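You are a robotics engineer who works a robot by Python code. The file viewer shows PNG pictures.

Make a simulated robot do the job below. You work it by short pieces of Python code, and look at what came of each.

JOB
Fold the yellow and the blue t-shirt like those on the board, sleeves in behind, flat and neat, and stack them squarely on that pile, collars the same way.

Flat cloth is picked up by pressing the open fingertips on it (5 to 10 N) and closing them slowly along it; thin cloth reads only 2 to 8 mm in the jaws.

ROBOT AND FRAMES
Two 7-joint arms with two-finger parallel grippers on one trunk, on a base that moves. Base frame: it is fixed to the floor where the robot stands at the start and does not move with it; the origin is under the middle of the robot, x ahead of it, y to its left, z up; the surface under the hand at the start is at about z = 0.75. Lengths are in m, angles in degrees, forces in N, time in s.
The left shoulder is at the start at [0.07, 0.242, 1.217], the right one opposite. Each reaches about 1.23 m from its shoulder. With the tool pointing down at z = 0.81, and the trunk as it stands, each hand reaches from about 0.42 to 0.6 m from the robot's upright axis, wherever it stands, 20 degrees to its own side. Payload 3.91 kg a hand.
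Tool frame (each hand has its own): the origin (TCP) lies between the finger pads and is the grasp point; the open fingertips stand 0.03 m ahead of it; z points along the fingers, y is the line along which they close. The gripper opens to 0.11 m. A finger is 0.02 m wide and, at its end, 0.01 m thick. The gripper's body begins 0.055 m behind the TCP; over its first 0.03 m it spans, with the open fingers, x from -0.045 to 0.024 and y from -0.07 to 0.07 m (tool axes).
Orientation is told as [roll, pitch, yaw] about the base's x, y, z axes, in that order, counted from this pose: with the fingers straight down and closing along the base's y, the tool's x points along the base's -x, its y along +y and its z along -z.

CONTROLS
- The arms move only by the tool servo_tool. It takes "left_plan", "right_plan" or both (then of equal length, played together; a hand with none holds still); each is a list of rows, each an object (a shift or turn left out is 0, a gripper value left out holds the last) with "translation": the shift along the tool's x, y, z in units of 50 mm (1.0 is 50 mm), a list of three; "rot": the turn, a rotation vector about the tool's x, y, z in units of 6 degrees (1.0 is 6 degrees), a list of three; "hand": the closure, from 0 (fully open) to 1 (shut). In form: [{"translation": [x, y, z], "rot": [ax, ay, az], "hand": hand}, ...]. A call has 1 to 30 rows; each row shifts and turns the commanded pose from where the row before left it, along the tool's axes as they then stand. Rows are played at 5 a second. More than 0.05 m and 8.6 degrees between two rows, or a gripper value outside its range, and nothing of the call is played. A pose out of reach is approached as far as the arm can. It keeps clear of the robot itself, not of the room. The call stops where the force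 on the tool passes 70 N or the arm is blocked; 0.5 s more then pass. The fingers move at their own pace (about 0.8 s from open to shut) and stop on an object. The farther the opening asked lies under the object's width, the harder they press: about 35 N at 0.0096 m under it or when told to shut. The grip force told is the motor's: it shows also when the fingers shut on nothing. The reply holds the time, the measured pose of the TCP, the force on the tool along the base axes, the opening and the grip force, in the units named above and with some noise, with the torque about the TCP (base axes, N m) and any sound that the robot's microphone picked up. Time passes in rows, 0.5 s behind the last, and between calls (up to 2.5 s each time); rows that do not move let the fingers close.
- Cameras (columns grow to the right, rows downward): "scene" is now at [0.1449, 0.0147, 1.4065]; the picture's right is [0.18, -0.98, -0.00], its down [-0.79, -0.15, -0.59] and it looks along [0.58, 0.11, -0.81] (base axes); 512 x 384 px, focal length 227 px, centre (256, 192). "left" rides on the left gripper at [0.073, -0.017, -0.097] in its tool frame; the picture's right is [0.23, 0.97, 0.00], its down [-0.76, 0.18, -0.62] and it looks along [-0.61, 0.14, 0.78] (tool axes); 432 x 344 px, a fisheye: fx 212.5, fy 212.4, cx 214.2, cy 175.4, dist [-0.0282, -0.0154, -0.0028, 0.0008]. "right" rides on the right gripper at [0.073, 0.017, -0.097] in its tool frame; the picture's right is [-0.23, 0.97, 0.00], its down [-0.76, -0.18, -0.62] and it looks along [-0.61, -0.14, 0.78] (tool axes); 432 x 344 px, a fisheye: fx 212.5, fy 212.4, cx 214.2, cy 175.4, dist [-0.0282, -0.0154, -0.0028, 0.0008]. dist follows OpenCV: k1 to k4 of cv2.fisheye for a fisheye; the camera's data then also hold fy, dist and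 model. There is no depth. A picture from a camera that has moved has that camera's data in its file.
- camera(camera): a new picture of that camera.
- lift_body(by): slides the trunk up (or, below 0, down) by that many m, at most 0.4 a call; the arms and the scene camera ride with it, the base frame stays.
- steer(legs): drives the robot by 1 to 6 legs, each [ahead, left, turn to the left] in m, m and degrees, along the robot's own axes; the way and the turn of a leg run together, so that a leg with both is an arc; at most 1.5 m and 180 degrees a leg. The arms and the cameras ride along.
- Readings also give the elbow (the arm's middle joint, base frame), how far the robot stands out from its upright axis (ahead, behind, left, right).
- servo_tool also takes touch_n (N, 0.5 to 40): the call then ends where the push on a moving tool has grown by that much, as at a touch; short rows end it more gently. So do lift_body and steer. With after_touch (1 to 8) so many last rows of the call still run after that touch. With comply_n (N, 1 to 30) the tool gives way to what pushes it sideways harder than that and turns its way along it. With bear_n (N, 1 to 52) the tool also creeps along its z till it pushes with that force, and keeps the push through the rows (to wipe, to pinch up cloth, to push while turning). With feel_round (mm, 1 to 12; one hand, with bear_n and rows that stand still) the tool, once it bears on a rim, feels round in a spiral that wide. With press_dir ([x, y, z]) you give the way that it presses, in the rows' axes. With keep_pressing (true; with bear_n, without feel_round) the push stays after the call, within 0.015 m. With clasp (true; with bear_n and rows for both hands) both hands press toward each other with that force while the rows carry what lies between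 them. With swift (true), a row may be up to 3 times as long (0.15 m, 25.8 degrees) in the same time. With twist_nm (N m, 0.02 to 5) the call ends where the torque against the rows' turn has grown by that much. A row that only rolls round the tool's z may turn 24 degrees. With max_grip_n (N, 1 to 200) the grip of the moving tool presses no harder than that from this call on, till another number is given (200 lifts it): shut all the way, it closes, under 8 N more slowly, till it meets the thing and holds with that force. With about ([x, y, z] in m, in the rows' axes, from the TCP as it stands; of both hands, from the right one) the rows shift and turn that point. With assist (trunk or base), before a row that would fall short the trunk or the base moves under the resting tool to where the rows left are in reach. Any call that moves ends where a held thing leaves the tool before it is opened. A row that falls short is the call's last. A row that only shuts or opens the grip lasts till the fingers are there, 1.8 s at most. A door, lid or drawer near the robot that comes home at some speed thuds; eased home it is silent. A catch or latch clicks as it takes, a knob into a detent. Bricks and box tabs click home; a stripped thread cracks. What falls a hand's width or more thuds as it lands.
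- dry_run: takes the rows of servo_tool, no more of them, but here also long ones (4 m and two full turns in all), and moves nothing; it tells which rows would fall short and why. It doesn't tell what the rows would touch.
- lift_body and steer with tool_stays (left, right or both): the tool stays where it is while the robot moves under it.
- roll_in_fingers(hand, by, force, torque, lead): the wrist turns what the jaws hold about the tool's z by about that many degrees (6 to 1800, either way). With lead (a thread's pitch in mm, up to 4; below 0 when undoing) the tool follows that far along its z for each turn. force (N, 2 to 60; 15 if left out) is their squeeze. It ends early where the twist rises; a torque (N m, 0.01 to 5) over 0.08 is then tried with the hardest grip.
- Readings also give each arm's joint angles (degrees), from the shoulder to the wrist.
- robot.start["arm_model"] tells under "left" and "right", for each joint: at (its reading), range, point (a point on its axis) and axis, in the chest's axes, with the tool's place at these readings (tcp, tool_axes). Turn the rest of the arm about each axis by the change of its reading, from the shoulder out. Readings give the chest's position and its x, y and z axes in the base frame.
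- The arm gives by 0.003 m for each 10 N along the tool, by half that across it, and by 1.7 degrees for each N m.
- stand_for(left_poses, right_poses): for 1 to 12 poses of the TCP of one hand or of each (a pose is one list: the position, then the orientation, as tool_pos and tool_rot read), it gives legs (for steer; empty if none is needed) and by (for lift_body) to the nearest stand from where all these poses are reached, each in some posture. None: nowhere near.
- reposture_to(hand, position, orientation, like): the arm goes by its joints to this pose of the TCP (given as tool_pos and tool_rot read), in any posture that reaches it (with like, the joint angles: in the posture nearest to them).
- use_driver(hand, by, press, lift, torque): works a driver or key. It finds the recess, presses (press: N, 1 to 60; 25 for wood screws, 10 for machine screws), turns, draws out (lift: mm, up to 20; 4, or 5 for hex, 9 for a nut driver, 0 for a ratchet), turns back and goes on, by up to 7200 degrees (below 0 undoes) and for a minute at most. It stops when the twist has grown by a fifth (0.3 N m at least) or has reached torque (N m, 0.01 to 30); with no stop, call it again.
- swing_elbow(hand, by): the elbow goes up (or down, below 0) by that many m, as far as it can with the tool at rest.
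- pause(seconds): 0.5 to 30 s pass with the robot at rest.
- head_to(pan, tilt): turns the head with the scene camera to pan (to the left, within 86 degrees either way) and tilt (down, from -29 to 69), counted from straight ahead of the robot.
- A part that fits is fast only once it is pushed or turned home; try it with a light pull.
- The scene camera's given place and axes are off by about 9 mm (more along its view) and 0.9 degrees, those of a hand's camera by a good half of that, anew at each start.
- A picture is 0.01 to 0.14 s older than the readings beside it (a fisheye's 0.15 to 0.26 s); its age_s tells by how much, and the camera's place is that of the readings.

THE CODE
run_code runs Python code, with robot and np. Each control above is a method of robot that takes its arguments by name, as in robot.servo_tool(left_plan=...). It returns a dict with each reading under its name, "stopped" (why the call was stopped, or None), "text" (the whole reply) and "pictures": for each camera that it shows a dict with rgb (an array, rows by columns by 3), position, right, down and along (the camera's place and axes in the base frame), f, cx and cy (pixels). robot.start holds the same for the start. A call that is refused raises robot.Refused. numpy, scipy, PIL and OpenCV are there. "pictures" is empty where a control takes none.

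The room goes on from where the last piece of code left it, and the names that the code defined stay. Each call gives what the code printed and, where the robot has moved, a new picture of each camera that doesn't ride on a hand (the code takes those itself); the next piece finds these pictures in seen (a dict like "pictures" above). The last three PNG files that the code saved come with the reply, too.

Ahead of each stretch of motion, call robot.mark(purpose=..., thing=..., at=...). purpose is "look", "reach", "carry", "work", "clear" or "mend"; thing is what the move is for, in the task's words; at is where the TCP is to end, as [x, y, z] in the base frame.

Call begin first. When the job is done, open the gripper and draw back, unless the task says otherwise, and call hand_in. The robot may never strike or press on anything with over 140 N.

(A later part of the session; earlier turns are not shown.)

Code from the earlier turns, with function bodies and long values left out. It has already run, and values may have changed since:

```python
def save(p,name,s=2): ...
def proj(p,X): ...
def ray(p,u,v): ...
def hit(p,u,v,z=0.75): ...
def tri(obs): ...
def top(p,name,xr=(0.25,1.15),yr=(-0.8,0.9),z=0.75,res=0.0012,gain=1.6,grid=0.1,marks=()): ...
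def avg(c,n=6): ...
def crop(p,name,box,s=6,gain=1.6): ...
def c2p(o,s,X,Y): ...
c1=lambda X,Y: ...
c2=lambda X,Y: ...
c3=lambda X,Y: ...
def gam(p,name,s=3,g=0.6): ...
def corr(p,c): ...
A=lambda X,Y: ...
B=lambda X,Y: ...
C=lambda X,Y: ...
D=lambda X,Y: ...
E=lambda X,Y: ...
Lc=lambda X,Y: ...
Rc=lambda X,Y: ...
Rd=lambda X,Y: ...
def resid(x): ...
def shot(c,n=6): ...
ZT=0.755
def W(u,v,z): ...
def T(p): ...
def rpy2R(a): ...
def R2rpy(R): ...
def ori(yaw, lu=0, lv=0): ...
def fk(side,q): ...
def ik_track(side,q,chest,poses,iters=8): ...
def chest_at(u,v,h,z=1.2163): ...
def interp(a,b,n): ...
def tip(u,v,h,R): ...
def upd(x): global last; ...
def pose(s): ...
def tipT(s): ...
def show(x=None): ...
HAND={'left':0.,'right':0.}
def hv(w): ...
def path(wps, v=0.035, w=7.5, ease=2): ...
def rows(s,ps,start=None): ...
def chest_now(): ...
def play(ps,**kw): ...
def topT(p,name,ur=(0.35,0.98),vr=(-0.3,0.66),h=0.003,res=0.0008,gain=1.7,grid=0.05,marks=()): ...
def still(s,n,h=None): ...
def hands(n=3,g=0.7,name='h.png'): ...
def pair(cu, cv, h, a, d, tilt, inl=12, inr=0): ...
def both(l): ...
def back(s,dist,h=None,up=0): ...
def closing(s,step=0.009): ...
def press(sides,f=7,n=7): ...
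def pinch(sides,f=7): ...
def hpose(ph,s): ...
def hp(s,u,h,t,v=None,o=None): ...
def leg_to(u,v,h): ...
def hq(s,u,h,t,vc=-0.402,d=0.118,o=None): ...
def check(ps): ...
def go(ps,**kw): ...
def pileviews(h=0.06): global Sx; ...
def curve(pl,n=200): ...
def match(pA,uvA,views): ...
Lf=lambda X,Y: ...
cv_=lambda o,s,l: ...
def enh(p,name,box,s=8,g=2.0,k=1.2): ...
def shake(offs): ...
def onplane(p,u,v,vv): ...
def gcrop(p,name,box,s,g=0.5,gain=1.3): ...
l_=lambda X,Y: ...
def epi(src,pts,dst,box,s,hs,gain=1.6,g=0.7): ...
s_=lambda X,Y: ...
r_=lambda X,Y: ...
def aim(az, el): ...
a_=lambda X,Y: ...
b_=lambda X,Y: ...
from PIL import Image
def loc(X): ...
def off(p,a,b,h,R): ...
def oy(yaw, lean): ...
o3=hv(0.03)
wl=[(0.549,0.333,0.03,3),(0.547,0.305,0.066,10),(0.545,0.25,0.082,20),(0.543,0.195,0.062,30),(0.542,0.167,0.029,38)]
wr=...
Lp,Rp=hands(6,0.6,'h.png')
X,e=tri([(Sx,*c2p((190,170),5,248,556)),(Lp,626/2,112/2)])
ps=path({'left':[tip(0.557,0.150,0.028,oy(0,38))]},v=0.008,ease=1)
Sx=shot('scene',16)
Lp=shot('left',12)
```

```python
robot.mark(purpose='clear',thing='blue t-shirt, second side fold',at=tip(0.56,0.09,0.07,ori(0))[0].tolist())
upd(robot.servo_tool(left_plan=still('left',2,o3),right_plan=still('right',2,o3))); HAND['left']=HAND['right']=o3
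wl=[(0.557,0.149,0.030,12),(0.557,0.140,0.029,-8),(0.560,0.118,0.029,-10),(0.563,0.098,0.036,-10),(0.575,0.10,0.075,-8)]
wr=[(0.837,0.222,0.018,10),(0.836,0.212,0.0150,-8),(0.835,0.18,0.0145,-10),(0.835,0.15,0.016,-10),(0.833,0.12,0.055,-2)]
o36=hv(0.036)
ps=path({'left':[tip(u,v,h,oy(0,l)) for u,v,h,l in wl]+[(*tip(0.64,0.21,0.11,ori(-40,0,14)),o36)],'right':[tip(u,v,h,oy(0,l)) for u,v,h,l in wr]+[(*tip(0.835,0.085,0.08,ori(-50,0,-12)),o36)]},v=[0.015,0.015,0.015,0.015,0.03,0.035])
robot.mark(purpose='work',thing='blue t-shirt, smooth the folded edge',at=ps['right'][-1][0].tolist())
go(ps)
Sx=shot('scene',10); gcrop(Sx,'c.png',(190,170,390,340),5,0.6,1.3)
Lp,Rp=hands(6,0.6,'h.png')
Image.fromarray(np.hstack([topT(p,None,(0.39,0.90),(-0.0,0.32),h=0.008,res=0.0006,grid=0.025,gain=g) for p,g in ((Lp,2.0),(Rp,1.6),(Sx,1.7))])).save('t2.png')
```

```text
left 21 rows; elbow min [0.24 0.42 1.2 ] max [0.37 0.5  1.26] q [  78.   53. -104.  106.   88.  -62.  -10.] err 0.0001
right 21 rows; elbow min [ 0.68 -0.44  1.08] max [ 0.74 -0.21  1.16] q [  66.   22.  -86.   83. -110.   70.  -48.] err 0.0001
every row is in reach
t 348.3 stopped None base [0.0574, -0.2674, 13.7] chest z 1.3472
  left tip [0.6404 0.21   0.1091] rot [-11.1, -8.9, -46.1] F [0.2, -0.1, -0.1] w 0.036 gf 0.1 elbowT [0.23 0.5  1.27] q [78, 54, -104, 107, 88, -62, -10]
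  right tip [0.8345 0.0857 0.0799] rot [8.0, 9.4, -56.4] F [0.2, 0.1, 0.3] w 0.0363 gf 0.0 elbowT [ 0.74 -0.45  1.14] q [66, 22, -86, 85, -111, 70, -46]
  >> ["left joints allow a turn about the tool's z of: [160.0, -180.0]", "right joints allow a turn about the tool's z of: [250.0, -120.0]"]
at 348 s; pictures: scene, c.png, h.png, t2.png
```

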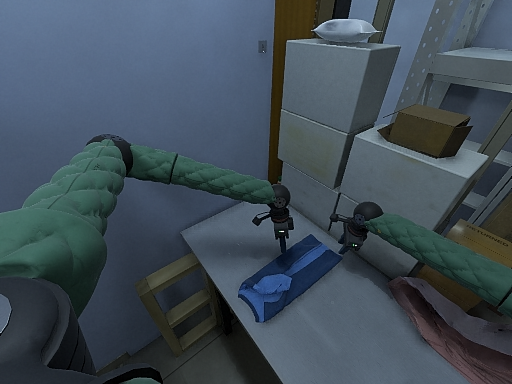

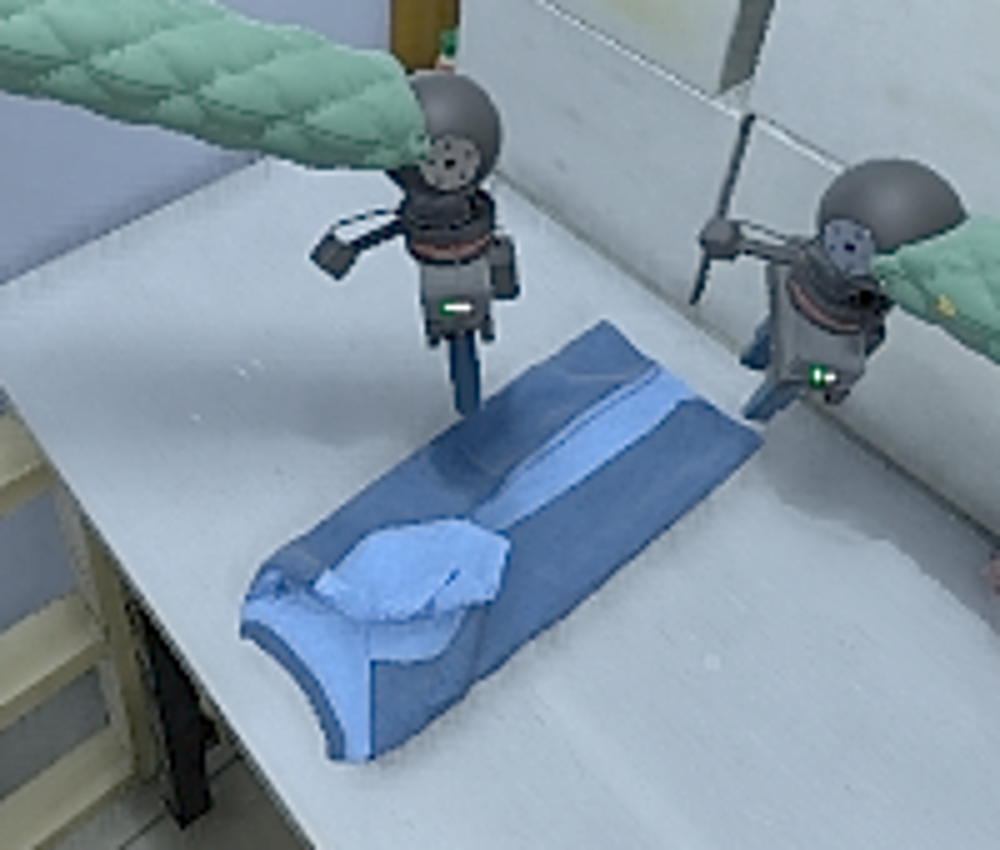

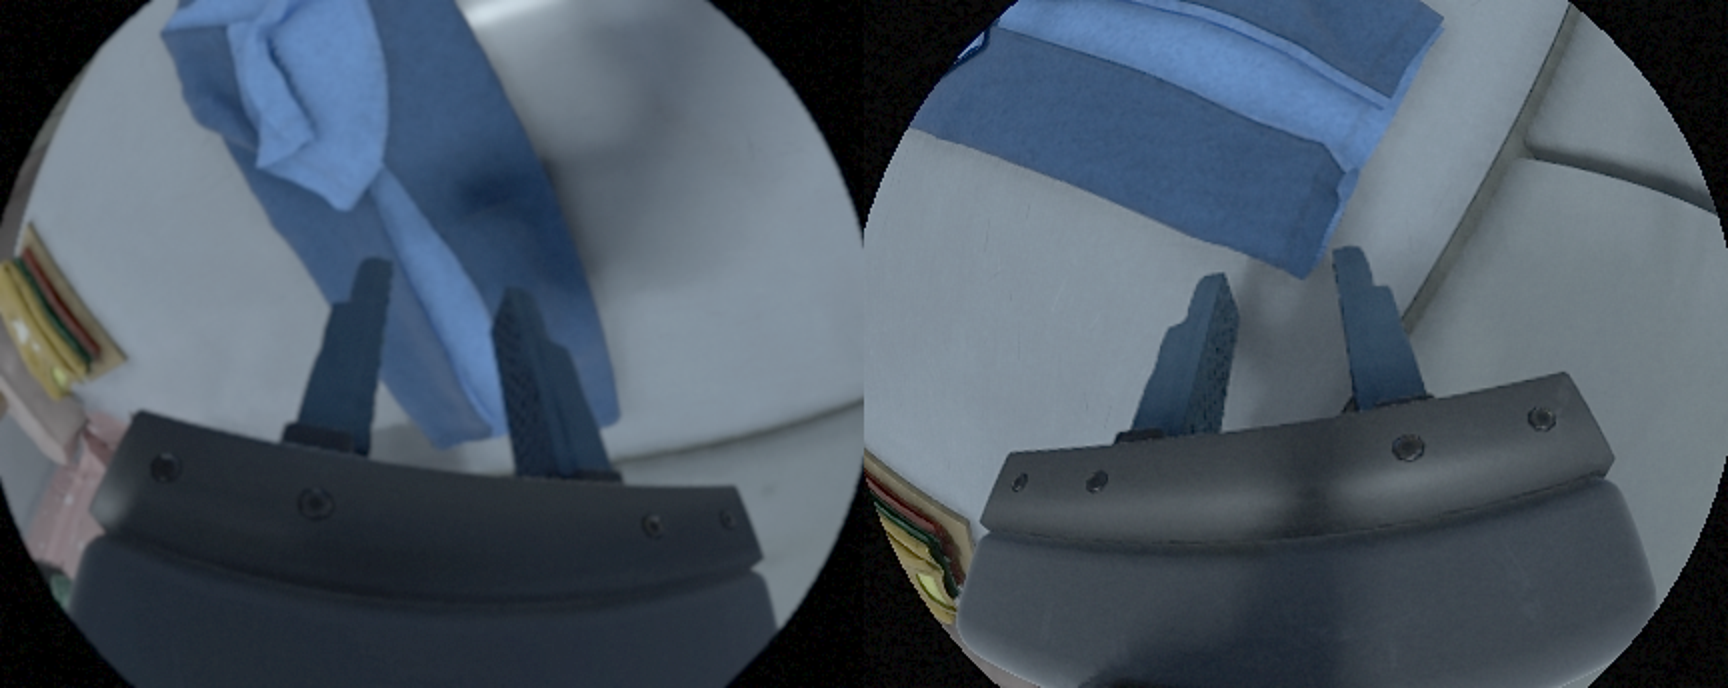

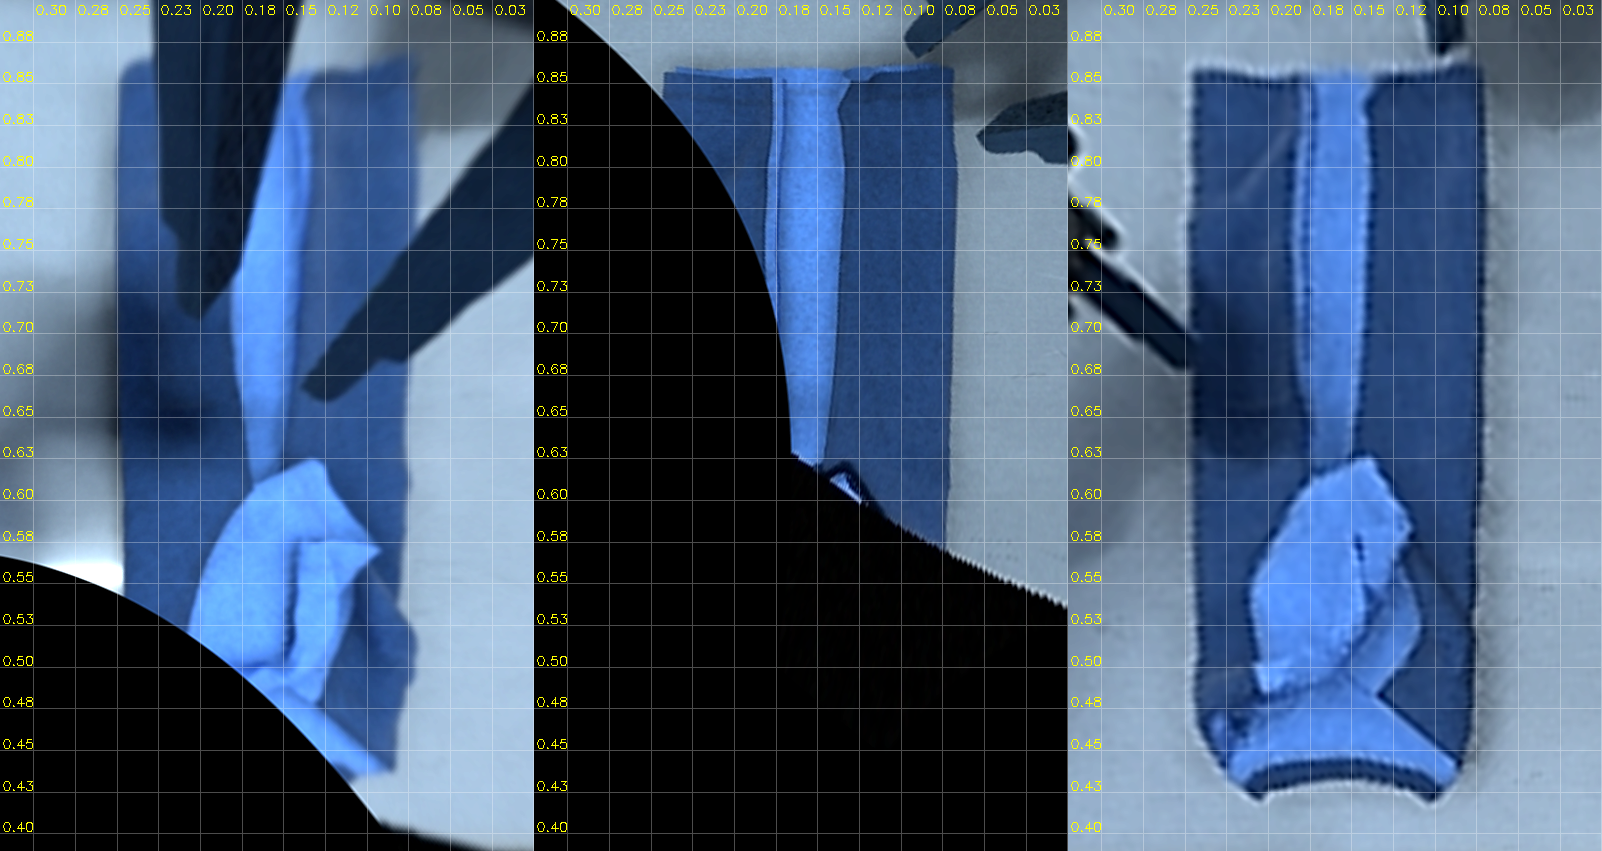

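```python
vc=0.158; d=0.115
robot.mark(purpose='reach',thing='blue t-shirt hem',at=hq('left',0.843,0.0,0,vc,d)[0].tolist())
ps=path({'left':[tip(0.78,0.218,0.085,ori(-78,0,18)),hq('left',0.840,0.035,0,vc,d),hq('left',0.842,0.009,0,vc,d)],
         'right':[tip(0.838,0.092,0.06,ori(-82,0,-18)),hq('right',0.843,0.03,0,vc,d),hq('right',0.8435,0.009,0,vc,d)]},v=[0.035,0.03,0.015])
go(ps)
Lp,Rp=hands(6,0.6,'h.png')
```

```text
left 12 rows; elbow min [0.25 0.39 1.18] max [0.4  0.5  1.26] q [ 70.  31. -98.  67. 100. -62. -81.] err 0.0001
right 12 rows; elbow min [ 0.71 -0.46  1.07] max [ 0.74 -0.44  1.13] q [  57.   20.  -81.   76. -115.   63.  -14.] err 0.0002
every row is in reach
t 351.2 stopped None base [0.0575, -0.2674, 13.7] chest z 1.3464
  left tip [0.8424 0.2144 0.0097] rot [0.1, -18.0, -97.0] F [0.4, -0.3, 0.1] w 0.036 gf 0.0 elbowT [0.39 0.4  1.18] q [70, 33, -98, 70, 99, -62, -79]
  right tip [0.8435 0.1001 0.009 ] rot [0.0, 17.8, -97.1] F [0.0, 0.1, 0.3] w 0.0363 gf 0.0 elbowT [ 0.71 -0.45  1.07] q [58, 20, -81, 79, -116, 64, -12]
  >> ["left joints allow a turn about the tool's z of: [90.0, -270.0]", "right joints allow a turn about the tool's z of: [220.0, -160.0]"]
at 351 s; pictures: scene, h.png
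```

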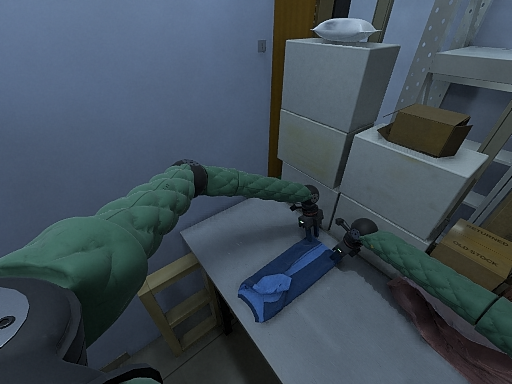

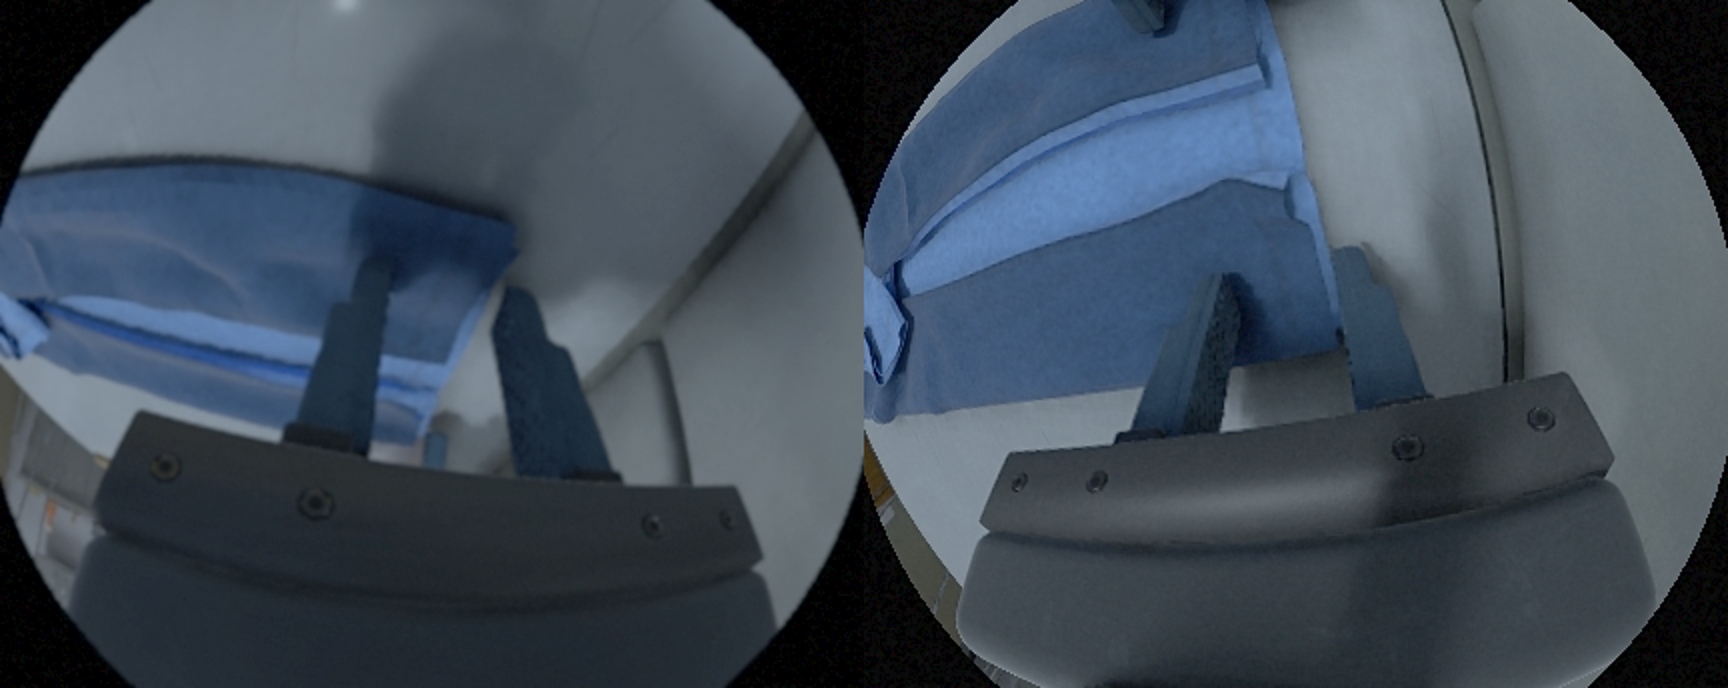

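```python
press(['left','right'],7); pinch(['left','right'],7)
Sx=shot('scene',10)
Lp,Rp=hands(6,0.6,'h.png')
Image.fromarray(np.hstack([topT(p,None,(0.39,0.90),(-0.0,0.32),h=0.008,res=0.0006,grid=0.025,gain=g) for p,g in ((Lp,2.0),(Rp,1.6),(Sx,1.7))])).save('t2.png')
```

```text
t 352.8 stopped None base [0.0574, -0.2674, 13.7] chest z 1.3465
  left tip [0.8424 0.2121 0.0016] rot [-0.1, -17.9, -97.0] F [-0.4, 1.8, 7.8] w 0.0363 gf 1.0 elbowT [0.39 0.39 1.18] q [70, 32, -98, 69, 99, -62, -79]
  right tip [0.8438 0.1024 0.0022] rot [-0.1, 17.7, -97.2] F [0.6, -1.4, 6.8] w 0.0353 gf 0.0 elbowT [ 0.71 -0.44  1.07] q [57, 20, -81, 78, -116, 63, -12]
  >> ["left joints allow a turn about the tool's z of: [90.0, -270.0]", "right joints allow a turn about the tool's z of: [220.0, -160.0]"]
t 359.6 stopped None base [0.0574, -0.2674, 13.7] chest z 1.3465
  left tip [0.8429 0.2111 0.0019] rot [0.1, -18.0, -97.1] F [-0.7, 1.2, 6.5] w 0.0059 gf 25.5 elbowT [0.39 0.39 1.18] q [70, 32, -97, 69, 98, -62, -79]
  right tip [0.844  0.1031 0.0022] rot [0.0, 17.7, -97.2] F [-1.4, -0.8, 9.2] w 0.0079 gf 5.4 elbowT [ 0.71 -0.44  1.07] q [57, 20, -81, 77, -116, 63, -12]
  >> ["left joints allow a turn about the tool's z of: [90.0, -270.0]", "right joints allow a turn about the tool's z of: [220.0, -160.0]"]
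at 360 s; pictures: scene, h.png, t2.png
```

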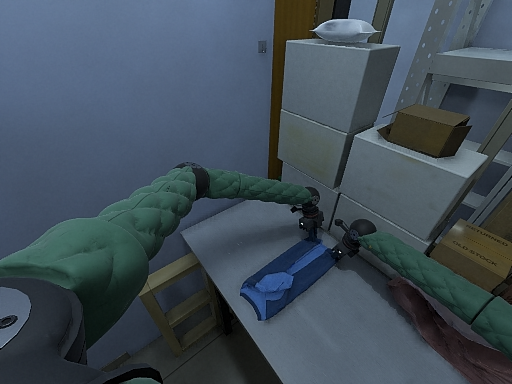

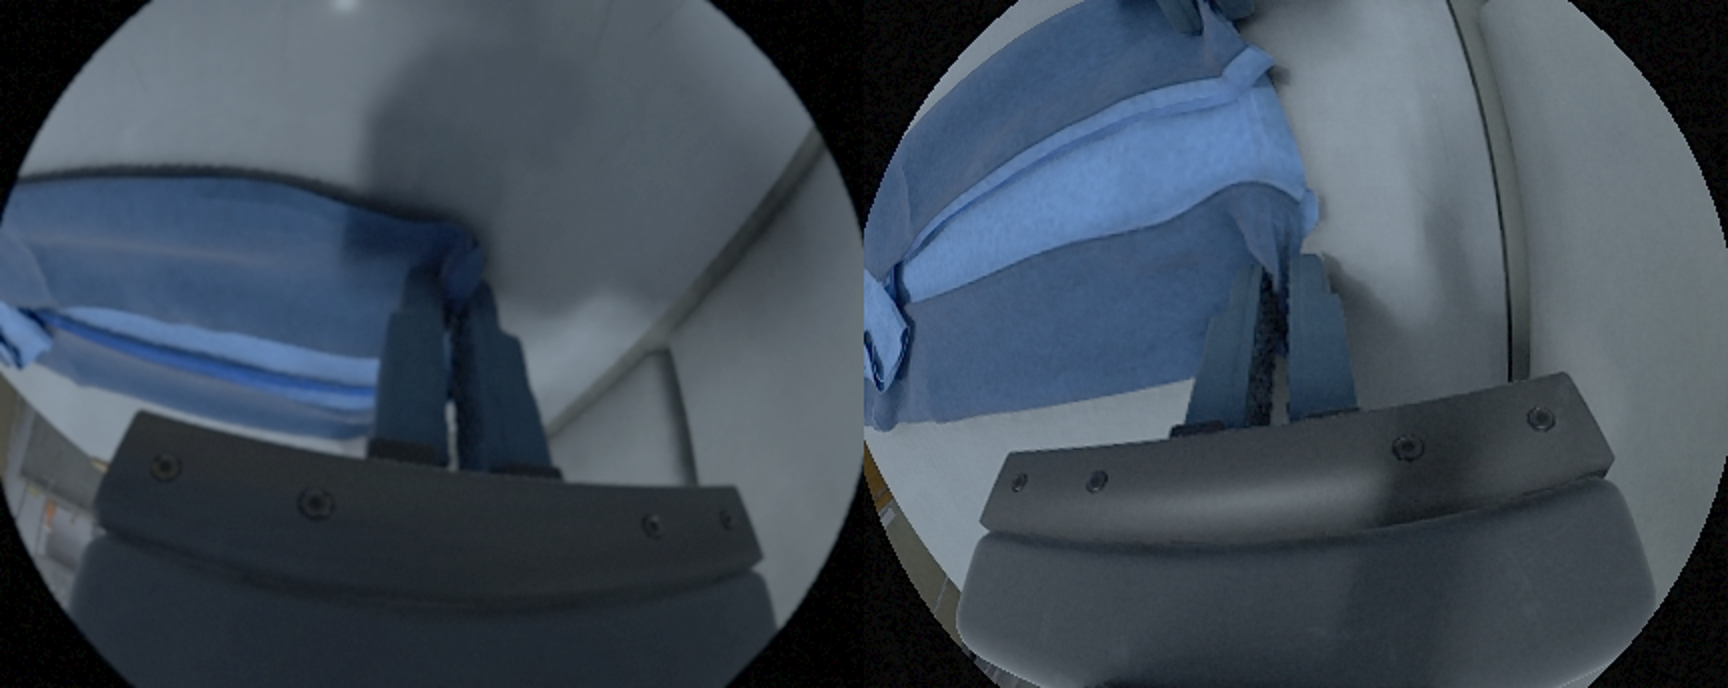

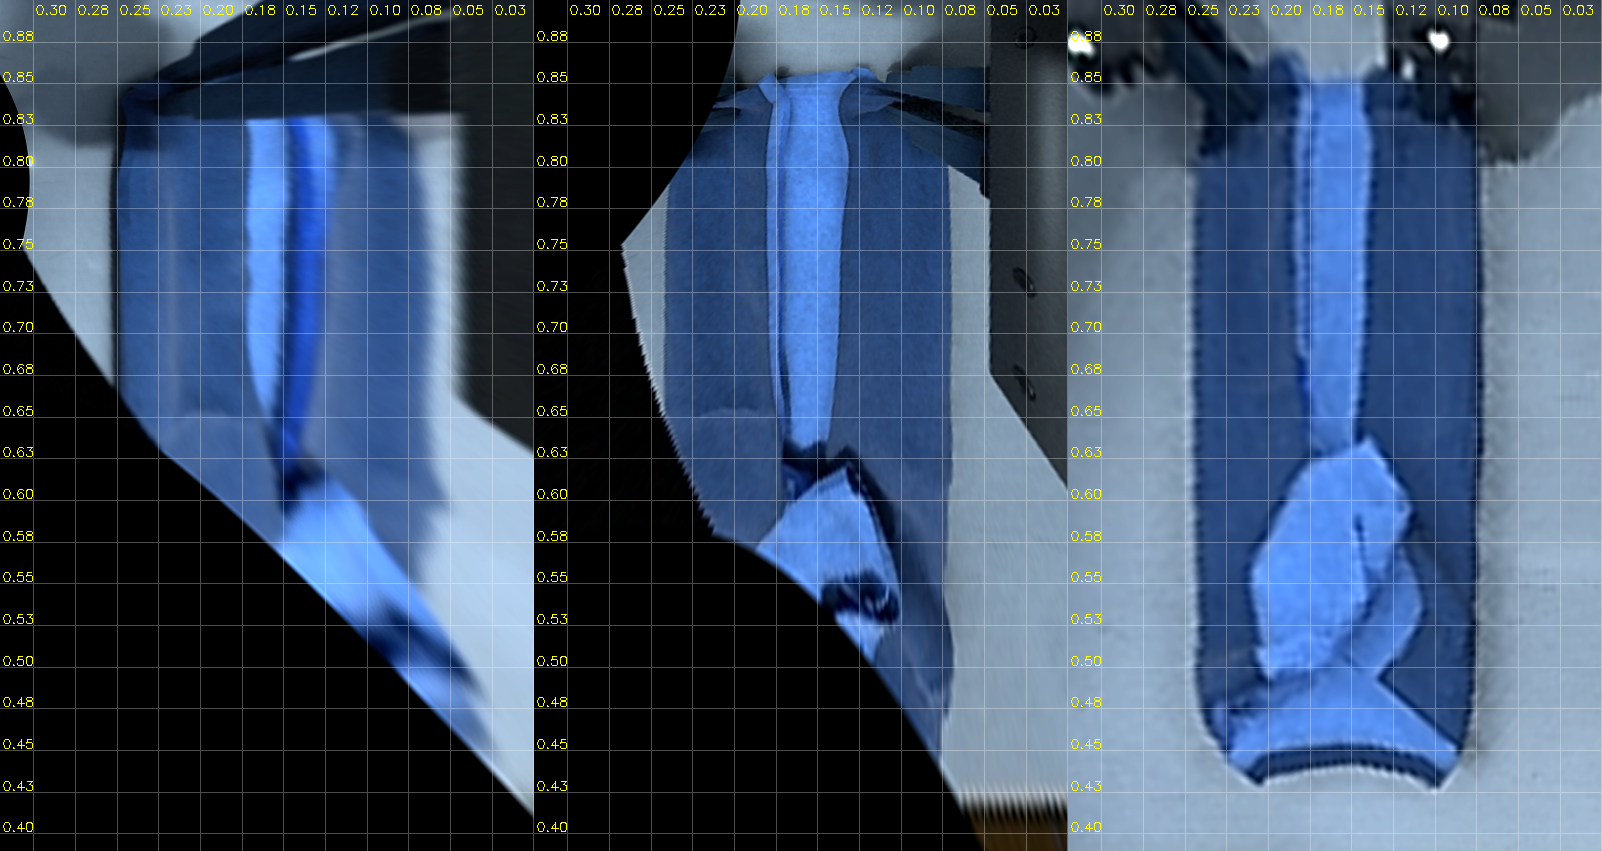

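```python
arc=[(0.837,0.043,-2),(0.798,0.108,-8),(0.733,0.155,-14),(0.652,0.168,-20),(0.571,0.155,-26),(0.508,0.111,-32),(0.475,0.064,-36),(0.462,0.028,-38)]
ps=path({s:[hq(s,u,h,t,0.1575,0.111) for u,h,t in arc] for s in ('left','right')},v=[0.02,0.03,0.03,0.03,0.03,0.03,0.025,0.018])
robot.mark(purpose='work',thing='blue t-shirt, half fold',at=ps['left'][-1][0].tolist())
go(ps)
Sx=shot('scene',10); gcrop(Sx,'c.png',(190,190,370,360),5,0.6,1.3)
Lp,Rp=hands(6,0.6,'h.png')
Image.fromarray(np.hstack([topT(p,None,(0.38,0.72),(0.02,0.30),h=0.012,res=0.0005,grid=0.025,gain=g) for p,g in ((Lp,2.0),(Rp,1.6),(Sx,1.7))])).save('t2.png')
```

```text
left 23 rows; elbow min [-0.    0.39  1.17] max [0.4  0.53 1.27] q [ 49.  76. -98. 123.  27. -19. -37.] err 0.0002
right 23 rows; elbow min [ 0.68 -0.47  1.04] max [ 0.73 -0.29  1.12] q [  63.    4. -117.  112. -165.   94.   47.] err 0.0001
every row is in reach
t 364.7 stopped None base [0.0574, -0.2674, 13.7] chest z 1.346
  left tip [0.4612 0.2131 0.0252] rot [39.3, -14.1, -108.4] F [0.3, -0.5, -0.2] w 0.0056 gf 23.6 elbowT [-0.01  0.51  1.23] q [47, 76, -97, 124, 25, -19, -37]
  right tip [0.4613 0.1016 0.0253] rot [39.5, 14.3, -85.6] F [0.4, -0.1, 0.8] w 0.004 gf 33.1 elbowT [ 0.69 -0.26  1.13] q [69, 0, -123, 113, -161, 93, 55]
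  >> ["left joints allow a turn about the tool's z of: [190.0, -300.0]", "right joints allow a turn about the tool's z of: [120.0, -100.0]"]
at 365 s; pictures: scene, c.png, h.png, t2.png
```

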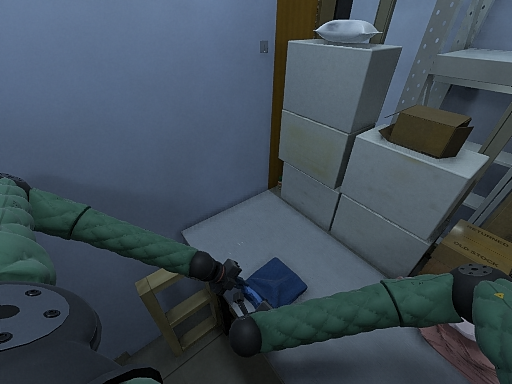

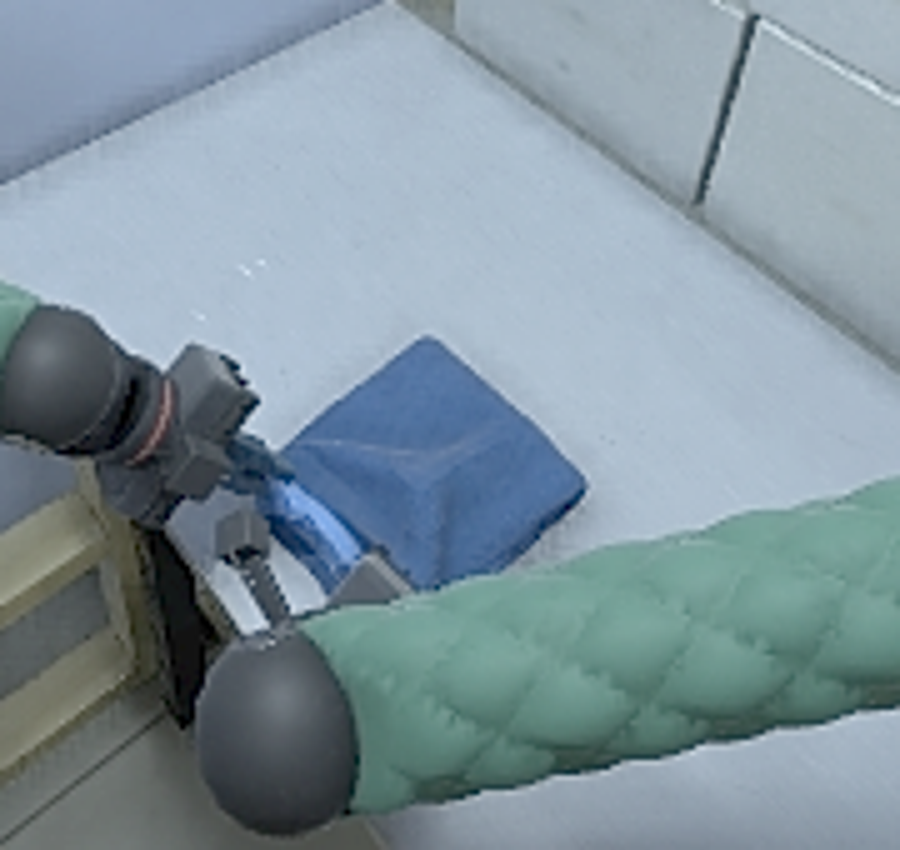

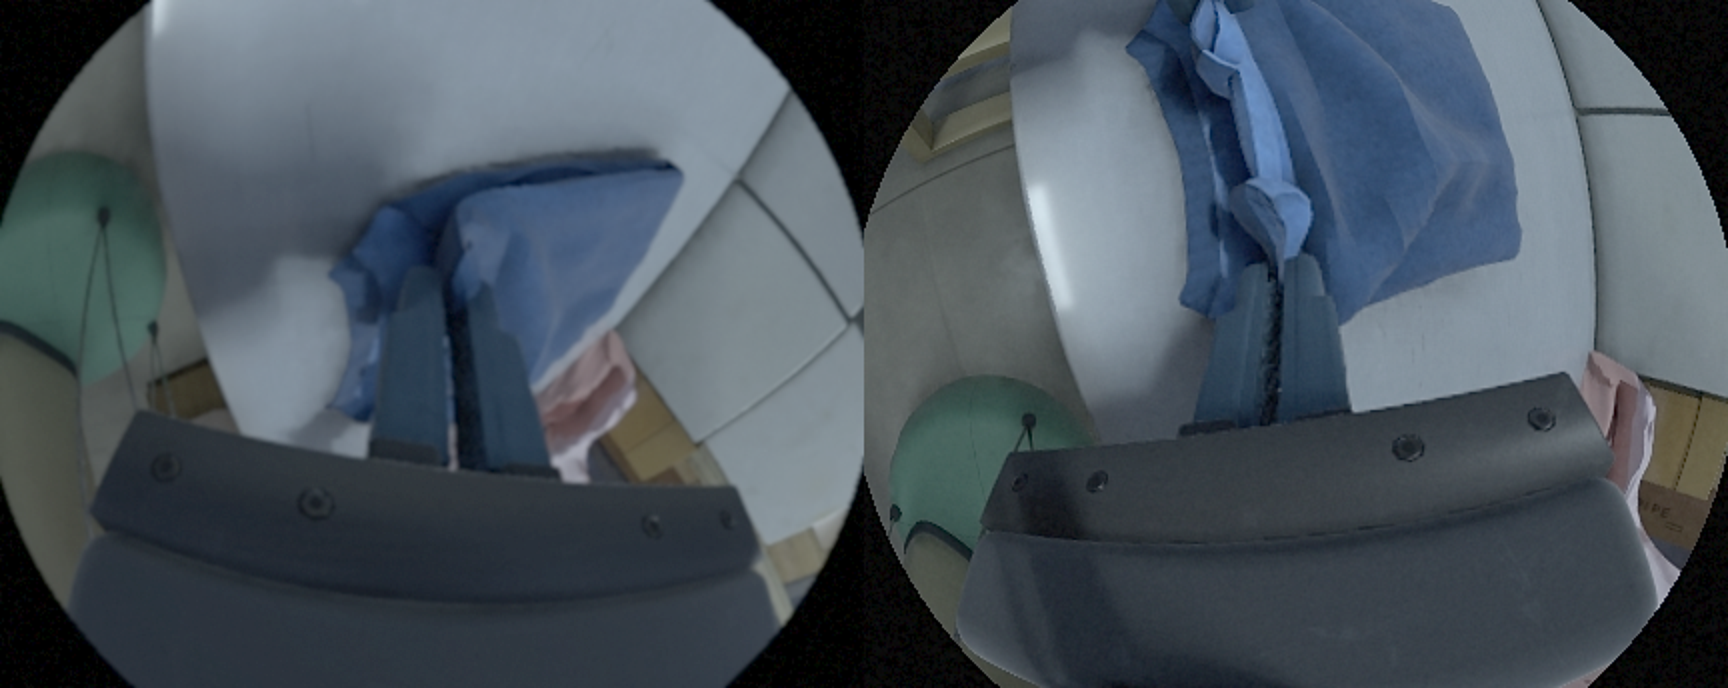

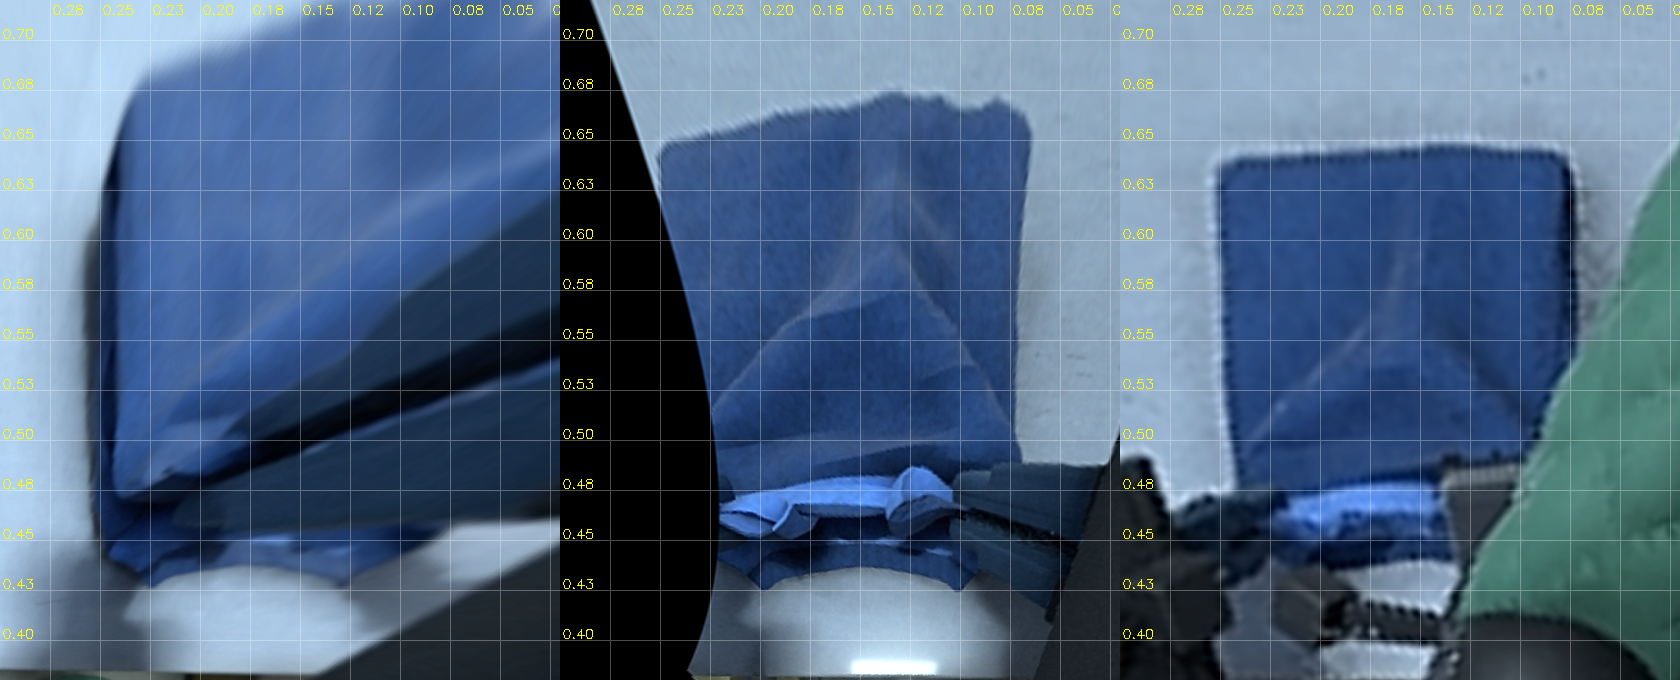

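```python
robot.mark(purpose='clear',thing='blue t-shirt, half fold',at=hq('left',0.40,0.06,10,0.1575,0.111)[0].tolist())
upd(robot.servo_tool(left_plan=still('left',2,o3),right_plan=still('right',2,o3))); HAND['left']=HAND['right']=o3
st=[(0.461,0.028,-12),(0.455,0.027,6),(0.43,0.026,10),(0.405,0.026,10),(0.405,0.062,8),(0.47,0.095,4)]
o44=hv(0.044)
ps=path({s:[hq(s,u,h+(0.003 if s=='left' else 0),t,0.1575,0.111) for u,h,t in st]+[hq(s,0.60,0.085,0,0.1575,0.117,o44)] for s in ('left','right')},v=[0.015,0.015,0.015,0.015,0.025,0.035,0.035])
robot.mark(purpose='work',thing='blue t-shirt, smooth the hem',at=ps['left'][-1][0].tolist())
go(ps)
Sx=shot('scene',10); gcrop(Sx,'c.png',(210,220,340,340),7,0.6,1.5)
Lp,Rp=hands(6,0.6,'h.png')
Image.fromarray(np.hstack([topT(p,None,(0.38,0.72),(0.02,0.30),h=0.012,res=0.0005,grid=0.025,gain=g) for p,g in ((Lp,2.0),(Rp,1.6),(Sx,1.7))])).save('t2.png')
```

```text
left 19 rows; elbow min [0.   0.51 1.23] max [0.2  0.53 1.27] q [  75.   57. -104.  107.   91.  -58.  -64.] err 0.0001
right 19 rows; elbow min [ 0.7  -0.42  1.12] max [ 0.76 -0.27  1.21] q [  76.   20. -108.  107. -119.   56.   27.] err 0.0001
every row is in reach
t 370.7 stopped None base [0.0574, -0.2674, 13.7] chest z 1.3472
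  left tip [0.5994 0.2161 0.0853] rot [0.4, -17.8, -96.9] F [-0.1, 0.2, -0.5] w 0.0429 gf 0.0 elbowT [0.19 0.51 1.25] q [75, 58, -104, 109, 89, -58, -63]
  right tip [0.6005 0.0991 0.0855] rot [0.0, 17.9, -97.0] F [0.0, 0.0, 0.2] w 0.0429 gf 0.0 elbowT [ 0.76 -0.42  1.21] q [75, 20, -107, 108, -120, 58, 29]
  >> ["left joints allow a turn about the tool's z of: [100.0, -230.0]", "right joints allow a turn about the tool's z of: [190.0, -230.0]"]
at 371 s; pictures: scene, c.png, h.png, t2.png
```

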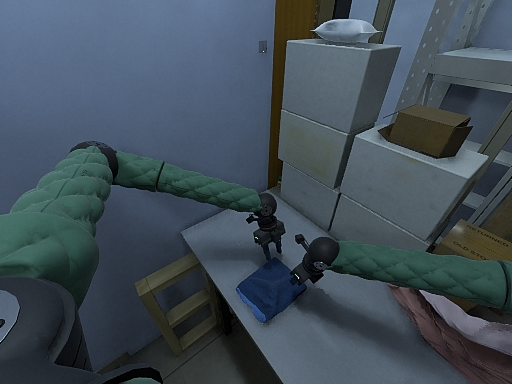

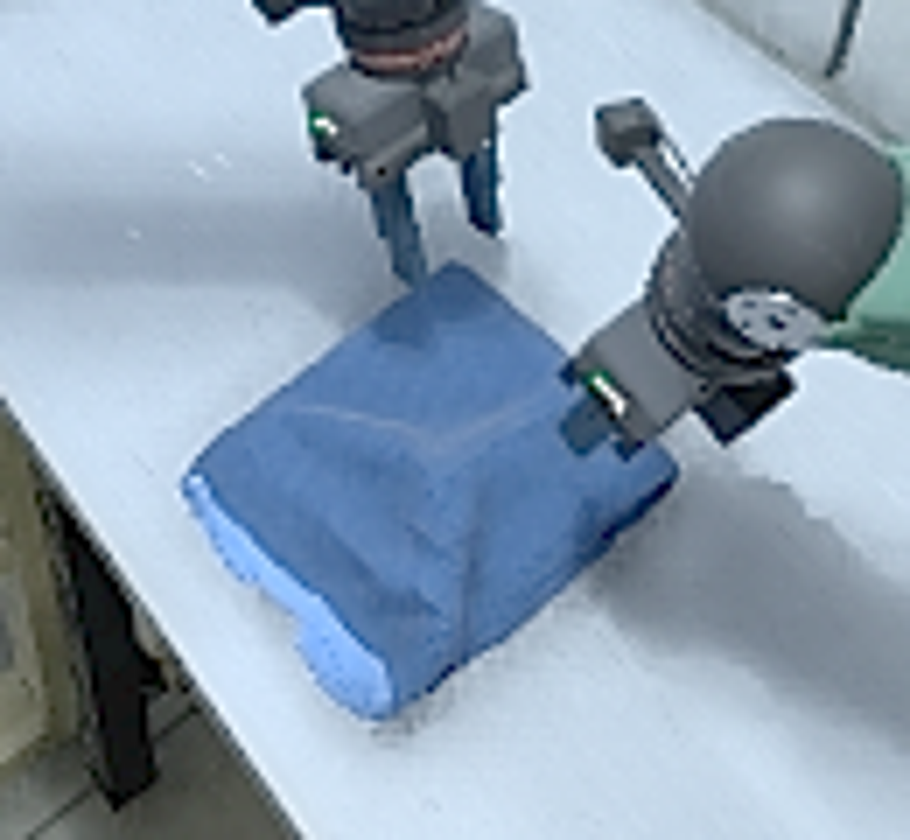

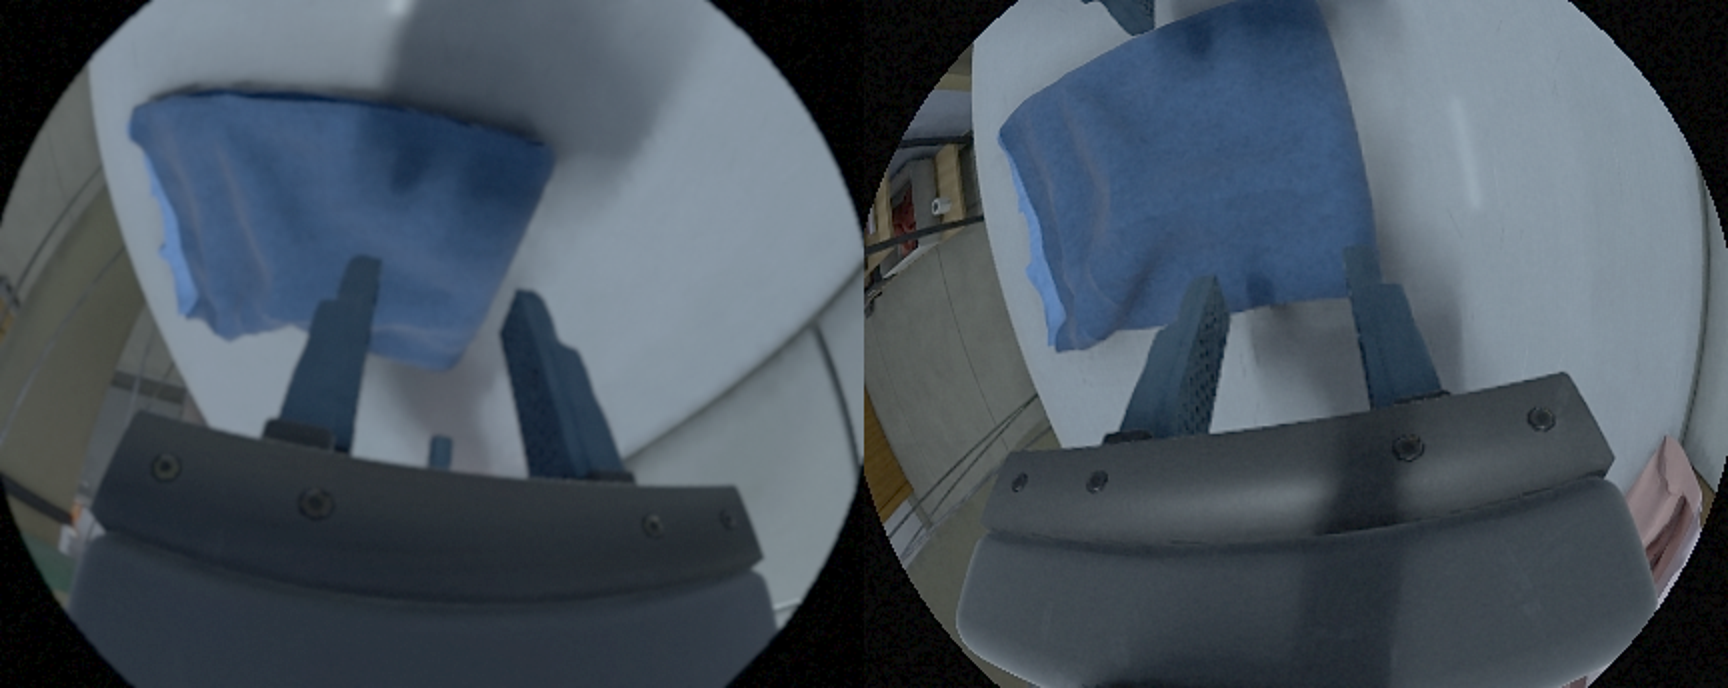

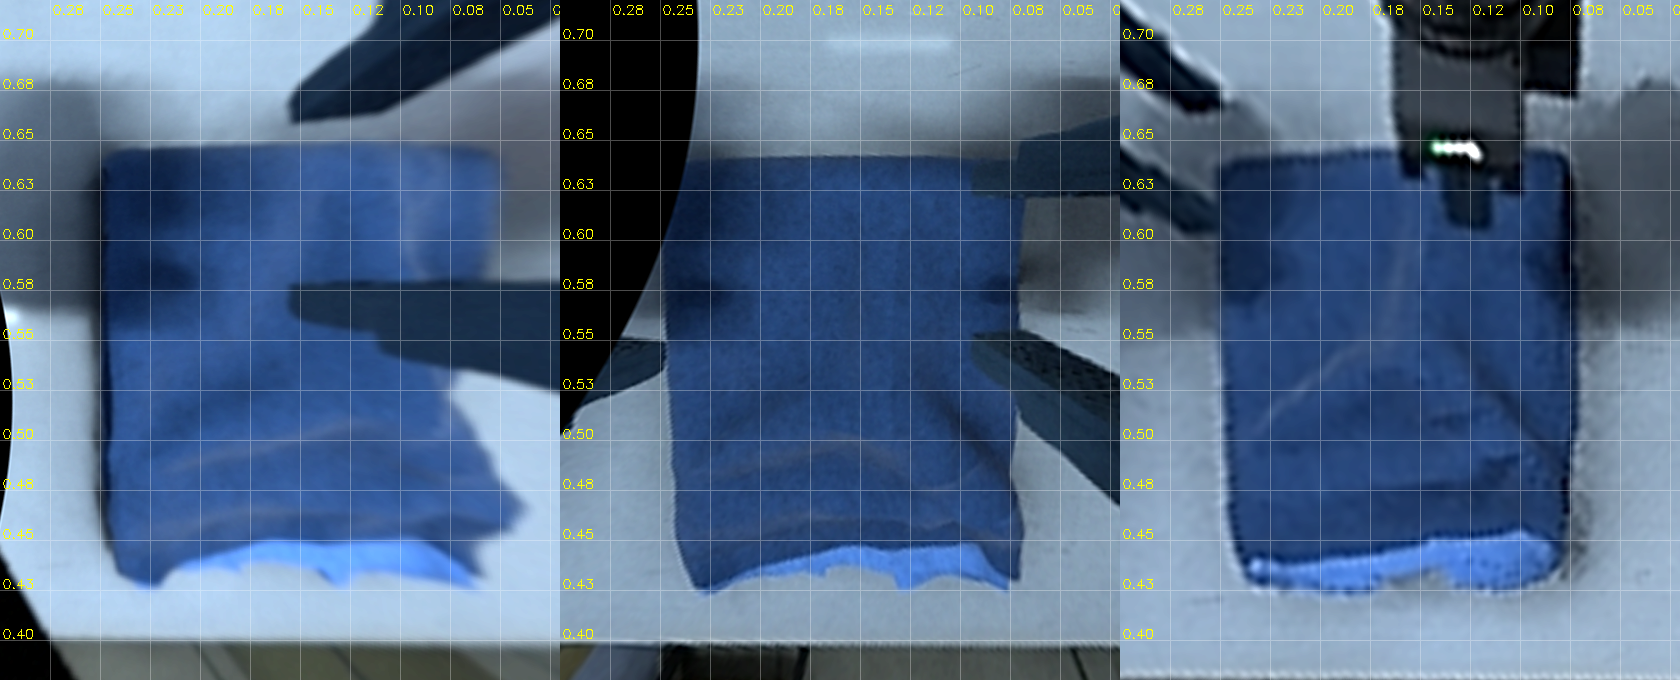

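```python
vc=0.159; d=0.117; ue={'left':0.6215,'right':0.6235}
robot.mark(purpose='reach',thing='folded blue t-shirt, fold end',at=hq('left',0.6215,0.005,0,vc,d)[0].tolist())
ps=path({s:[hq(s,ue[s]-0.002,0.04,0,vc,d),hq(s,ue[s],0.014,0,vc,d)] for s in ue},v=[0.025,0.015])
go(ps)
Lp,Rp=hands(6,0.6,'h.png')
```

```text
left 6 rows; elbow min [0.2  0.49 1.22] max [0.23 0.51 1.25] q [  70.   52. -105.  100.   90.  -55.  -67.] err 0.0001
right 6 rows; elbow min [ 0.75 -0.42  1.17] max [ 0.76 -0.41  1.2 ] q [  71.   19. -109.  100. -121.   53.   24.] err 0.0001
every row is in reach
t 372.2 stopped None base [0.0574, -0.2674, 13.7] chest z 1.3461
  left tip [0.6212 0.2167 0.0137] rot [0.0, -18.2, -96.8] F [0.3, 0.3, 0.1] w 0.0429 gf 0.0 elbowT [0.23 0.49 1.22] q [70, 53, -104, 102, 89, -54, -66]
  right tip [0.623  0.1011 0.0133] rot [0.1, 18.2, -97.0] F [0.2, 0.3, 0.6] w 0.0429 gf 0.0 elbowT [ 0.75 -0.42  1.17] q [71, 19, -109, 102, -123, 53, 25]
  >> ["left joints allow a turn about the tool's z of: [100.0, -240.0]", "right joints allow a turn about the tool's z of: [200.0, -230.0]"]
at 372 s; pictures: scene, h.png
```

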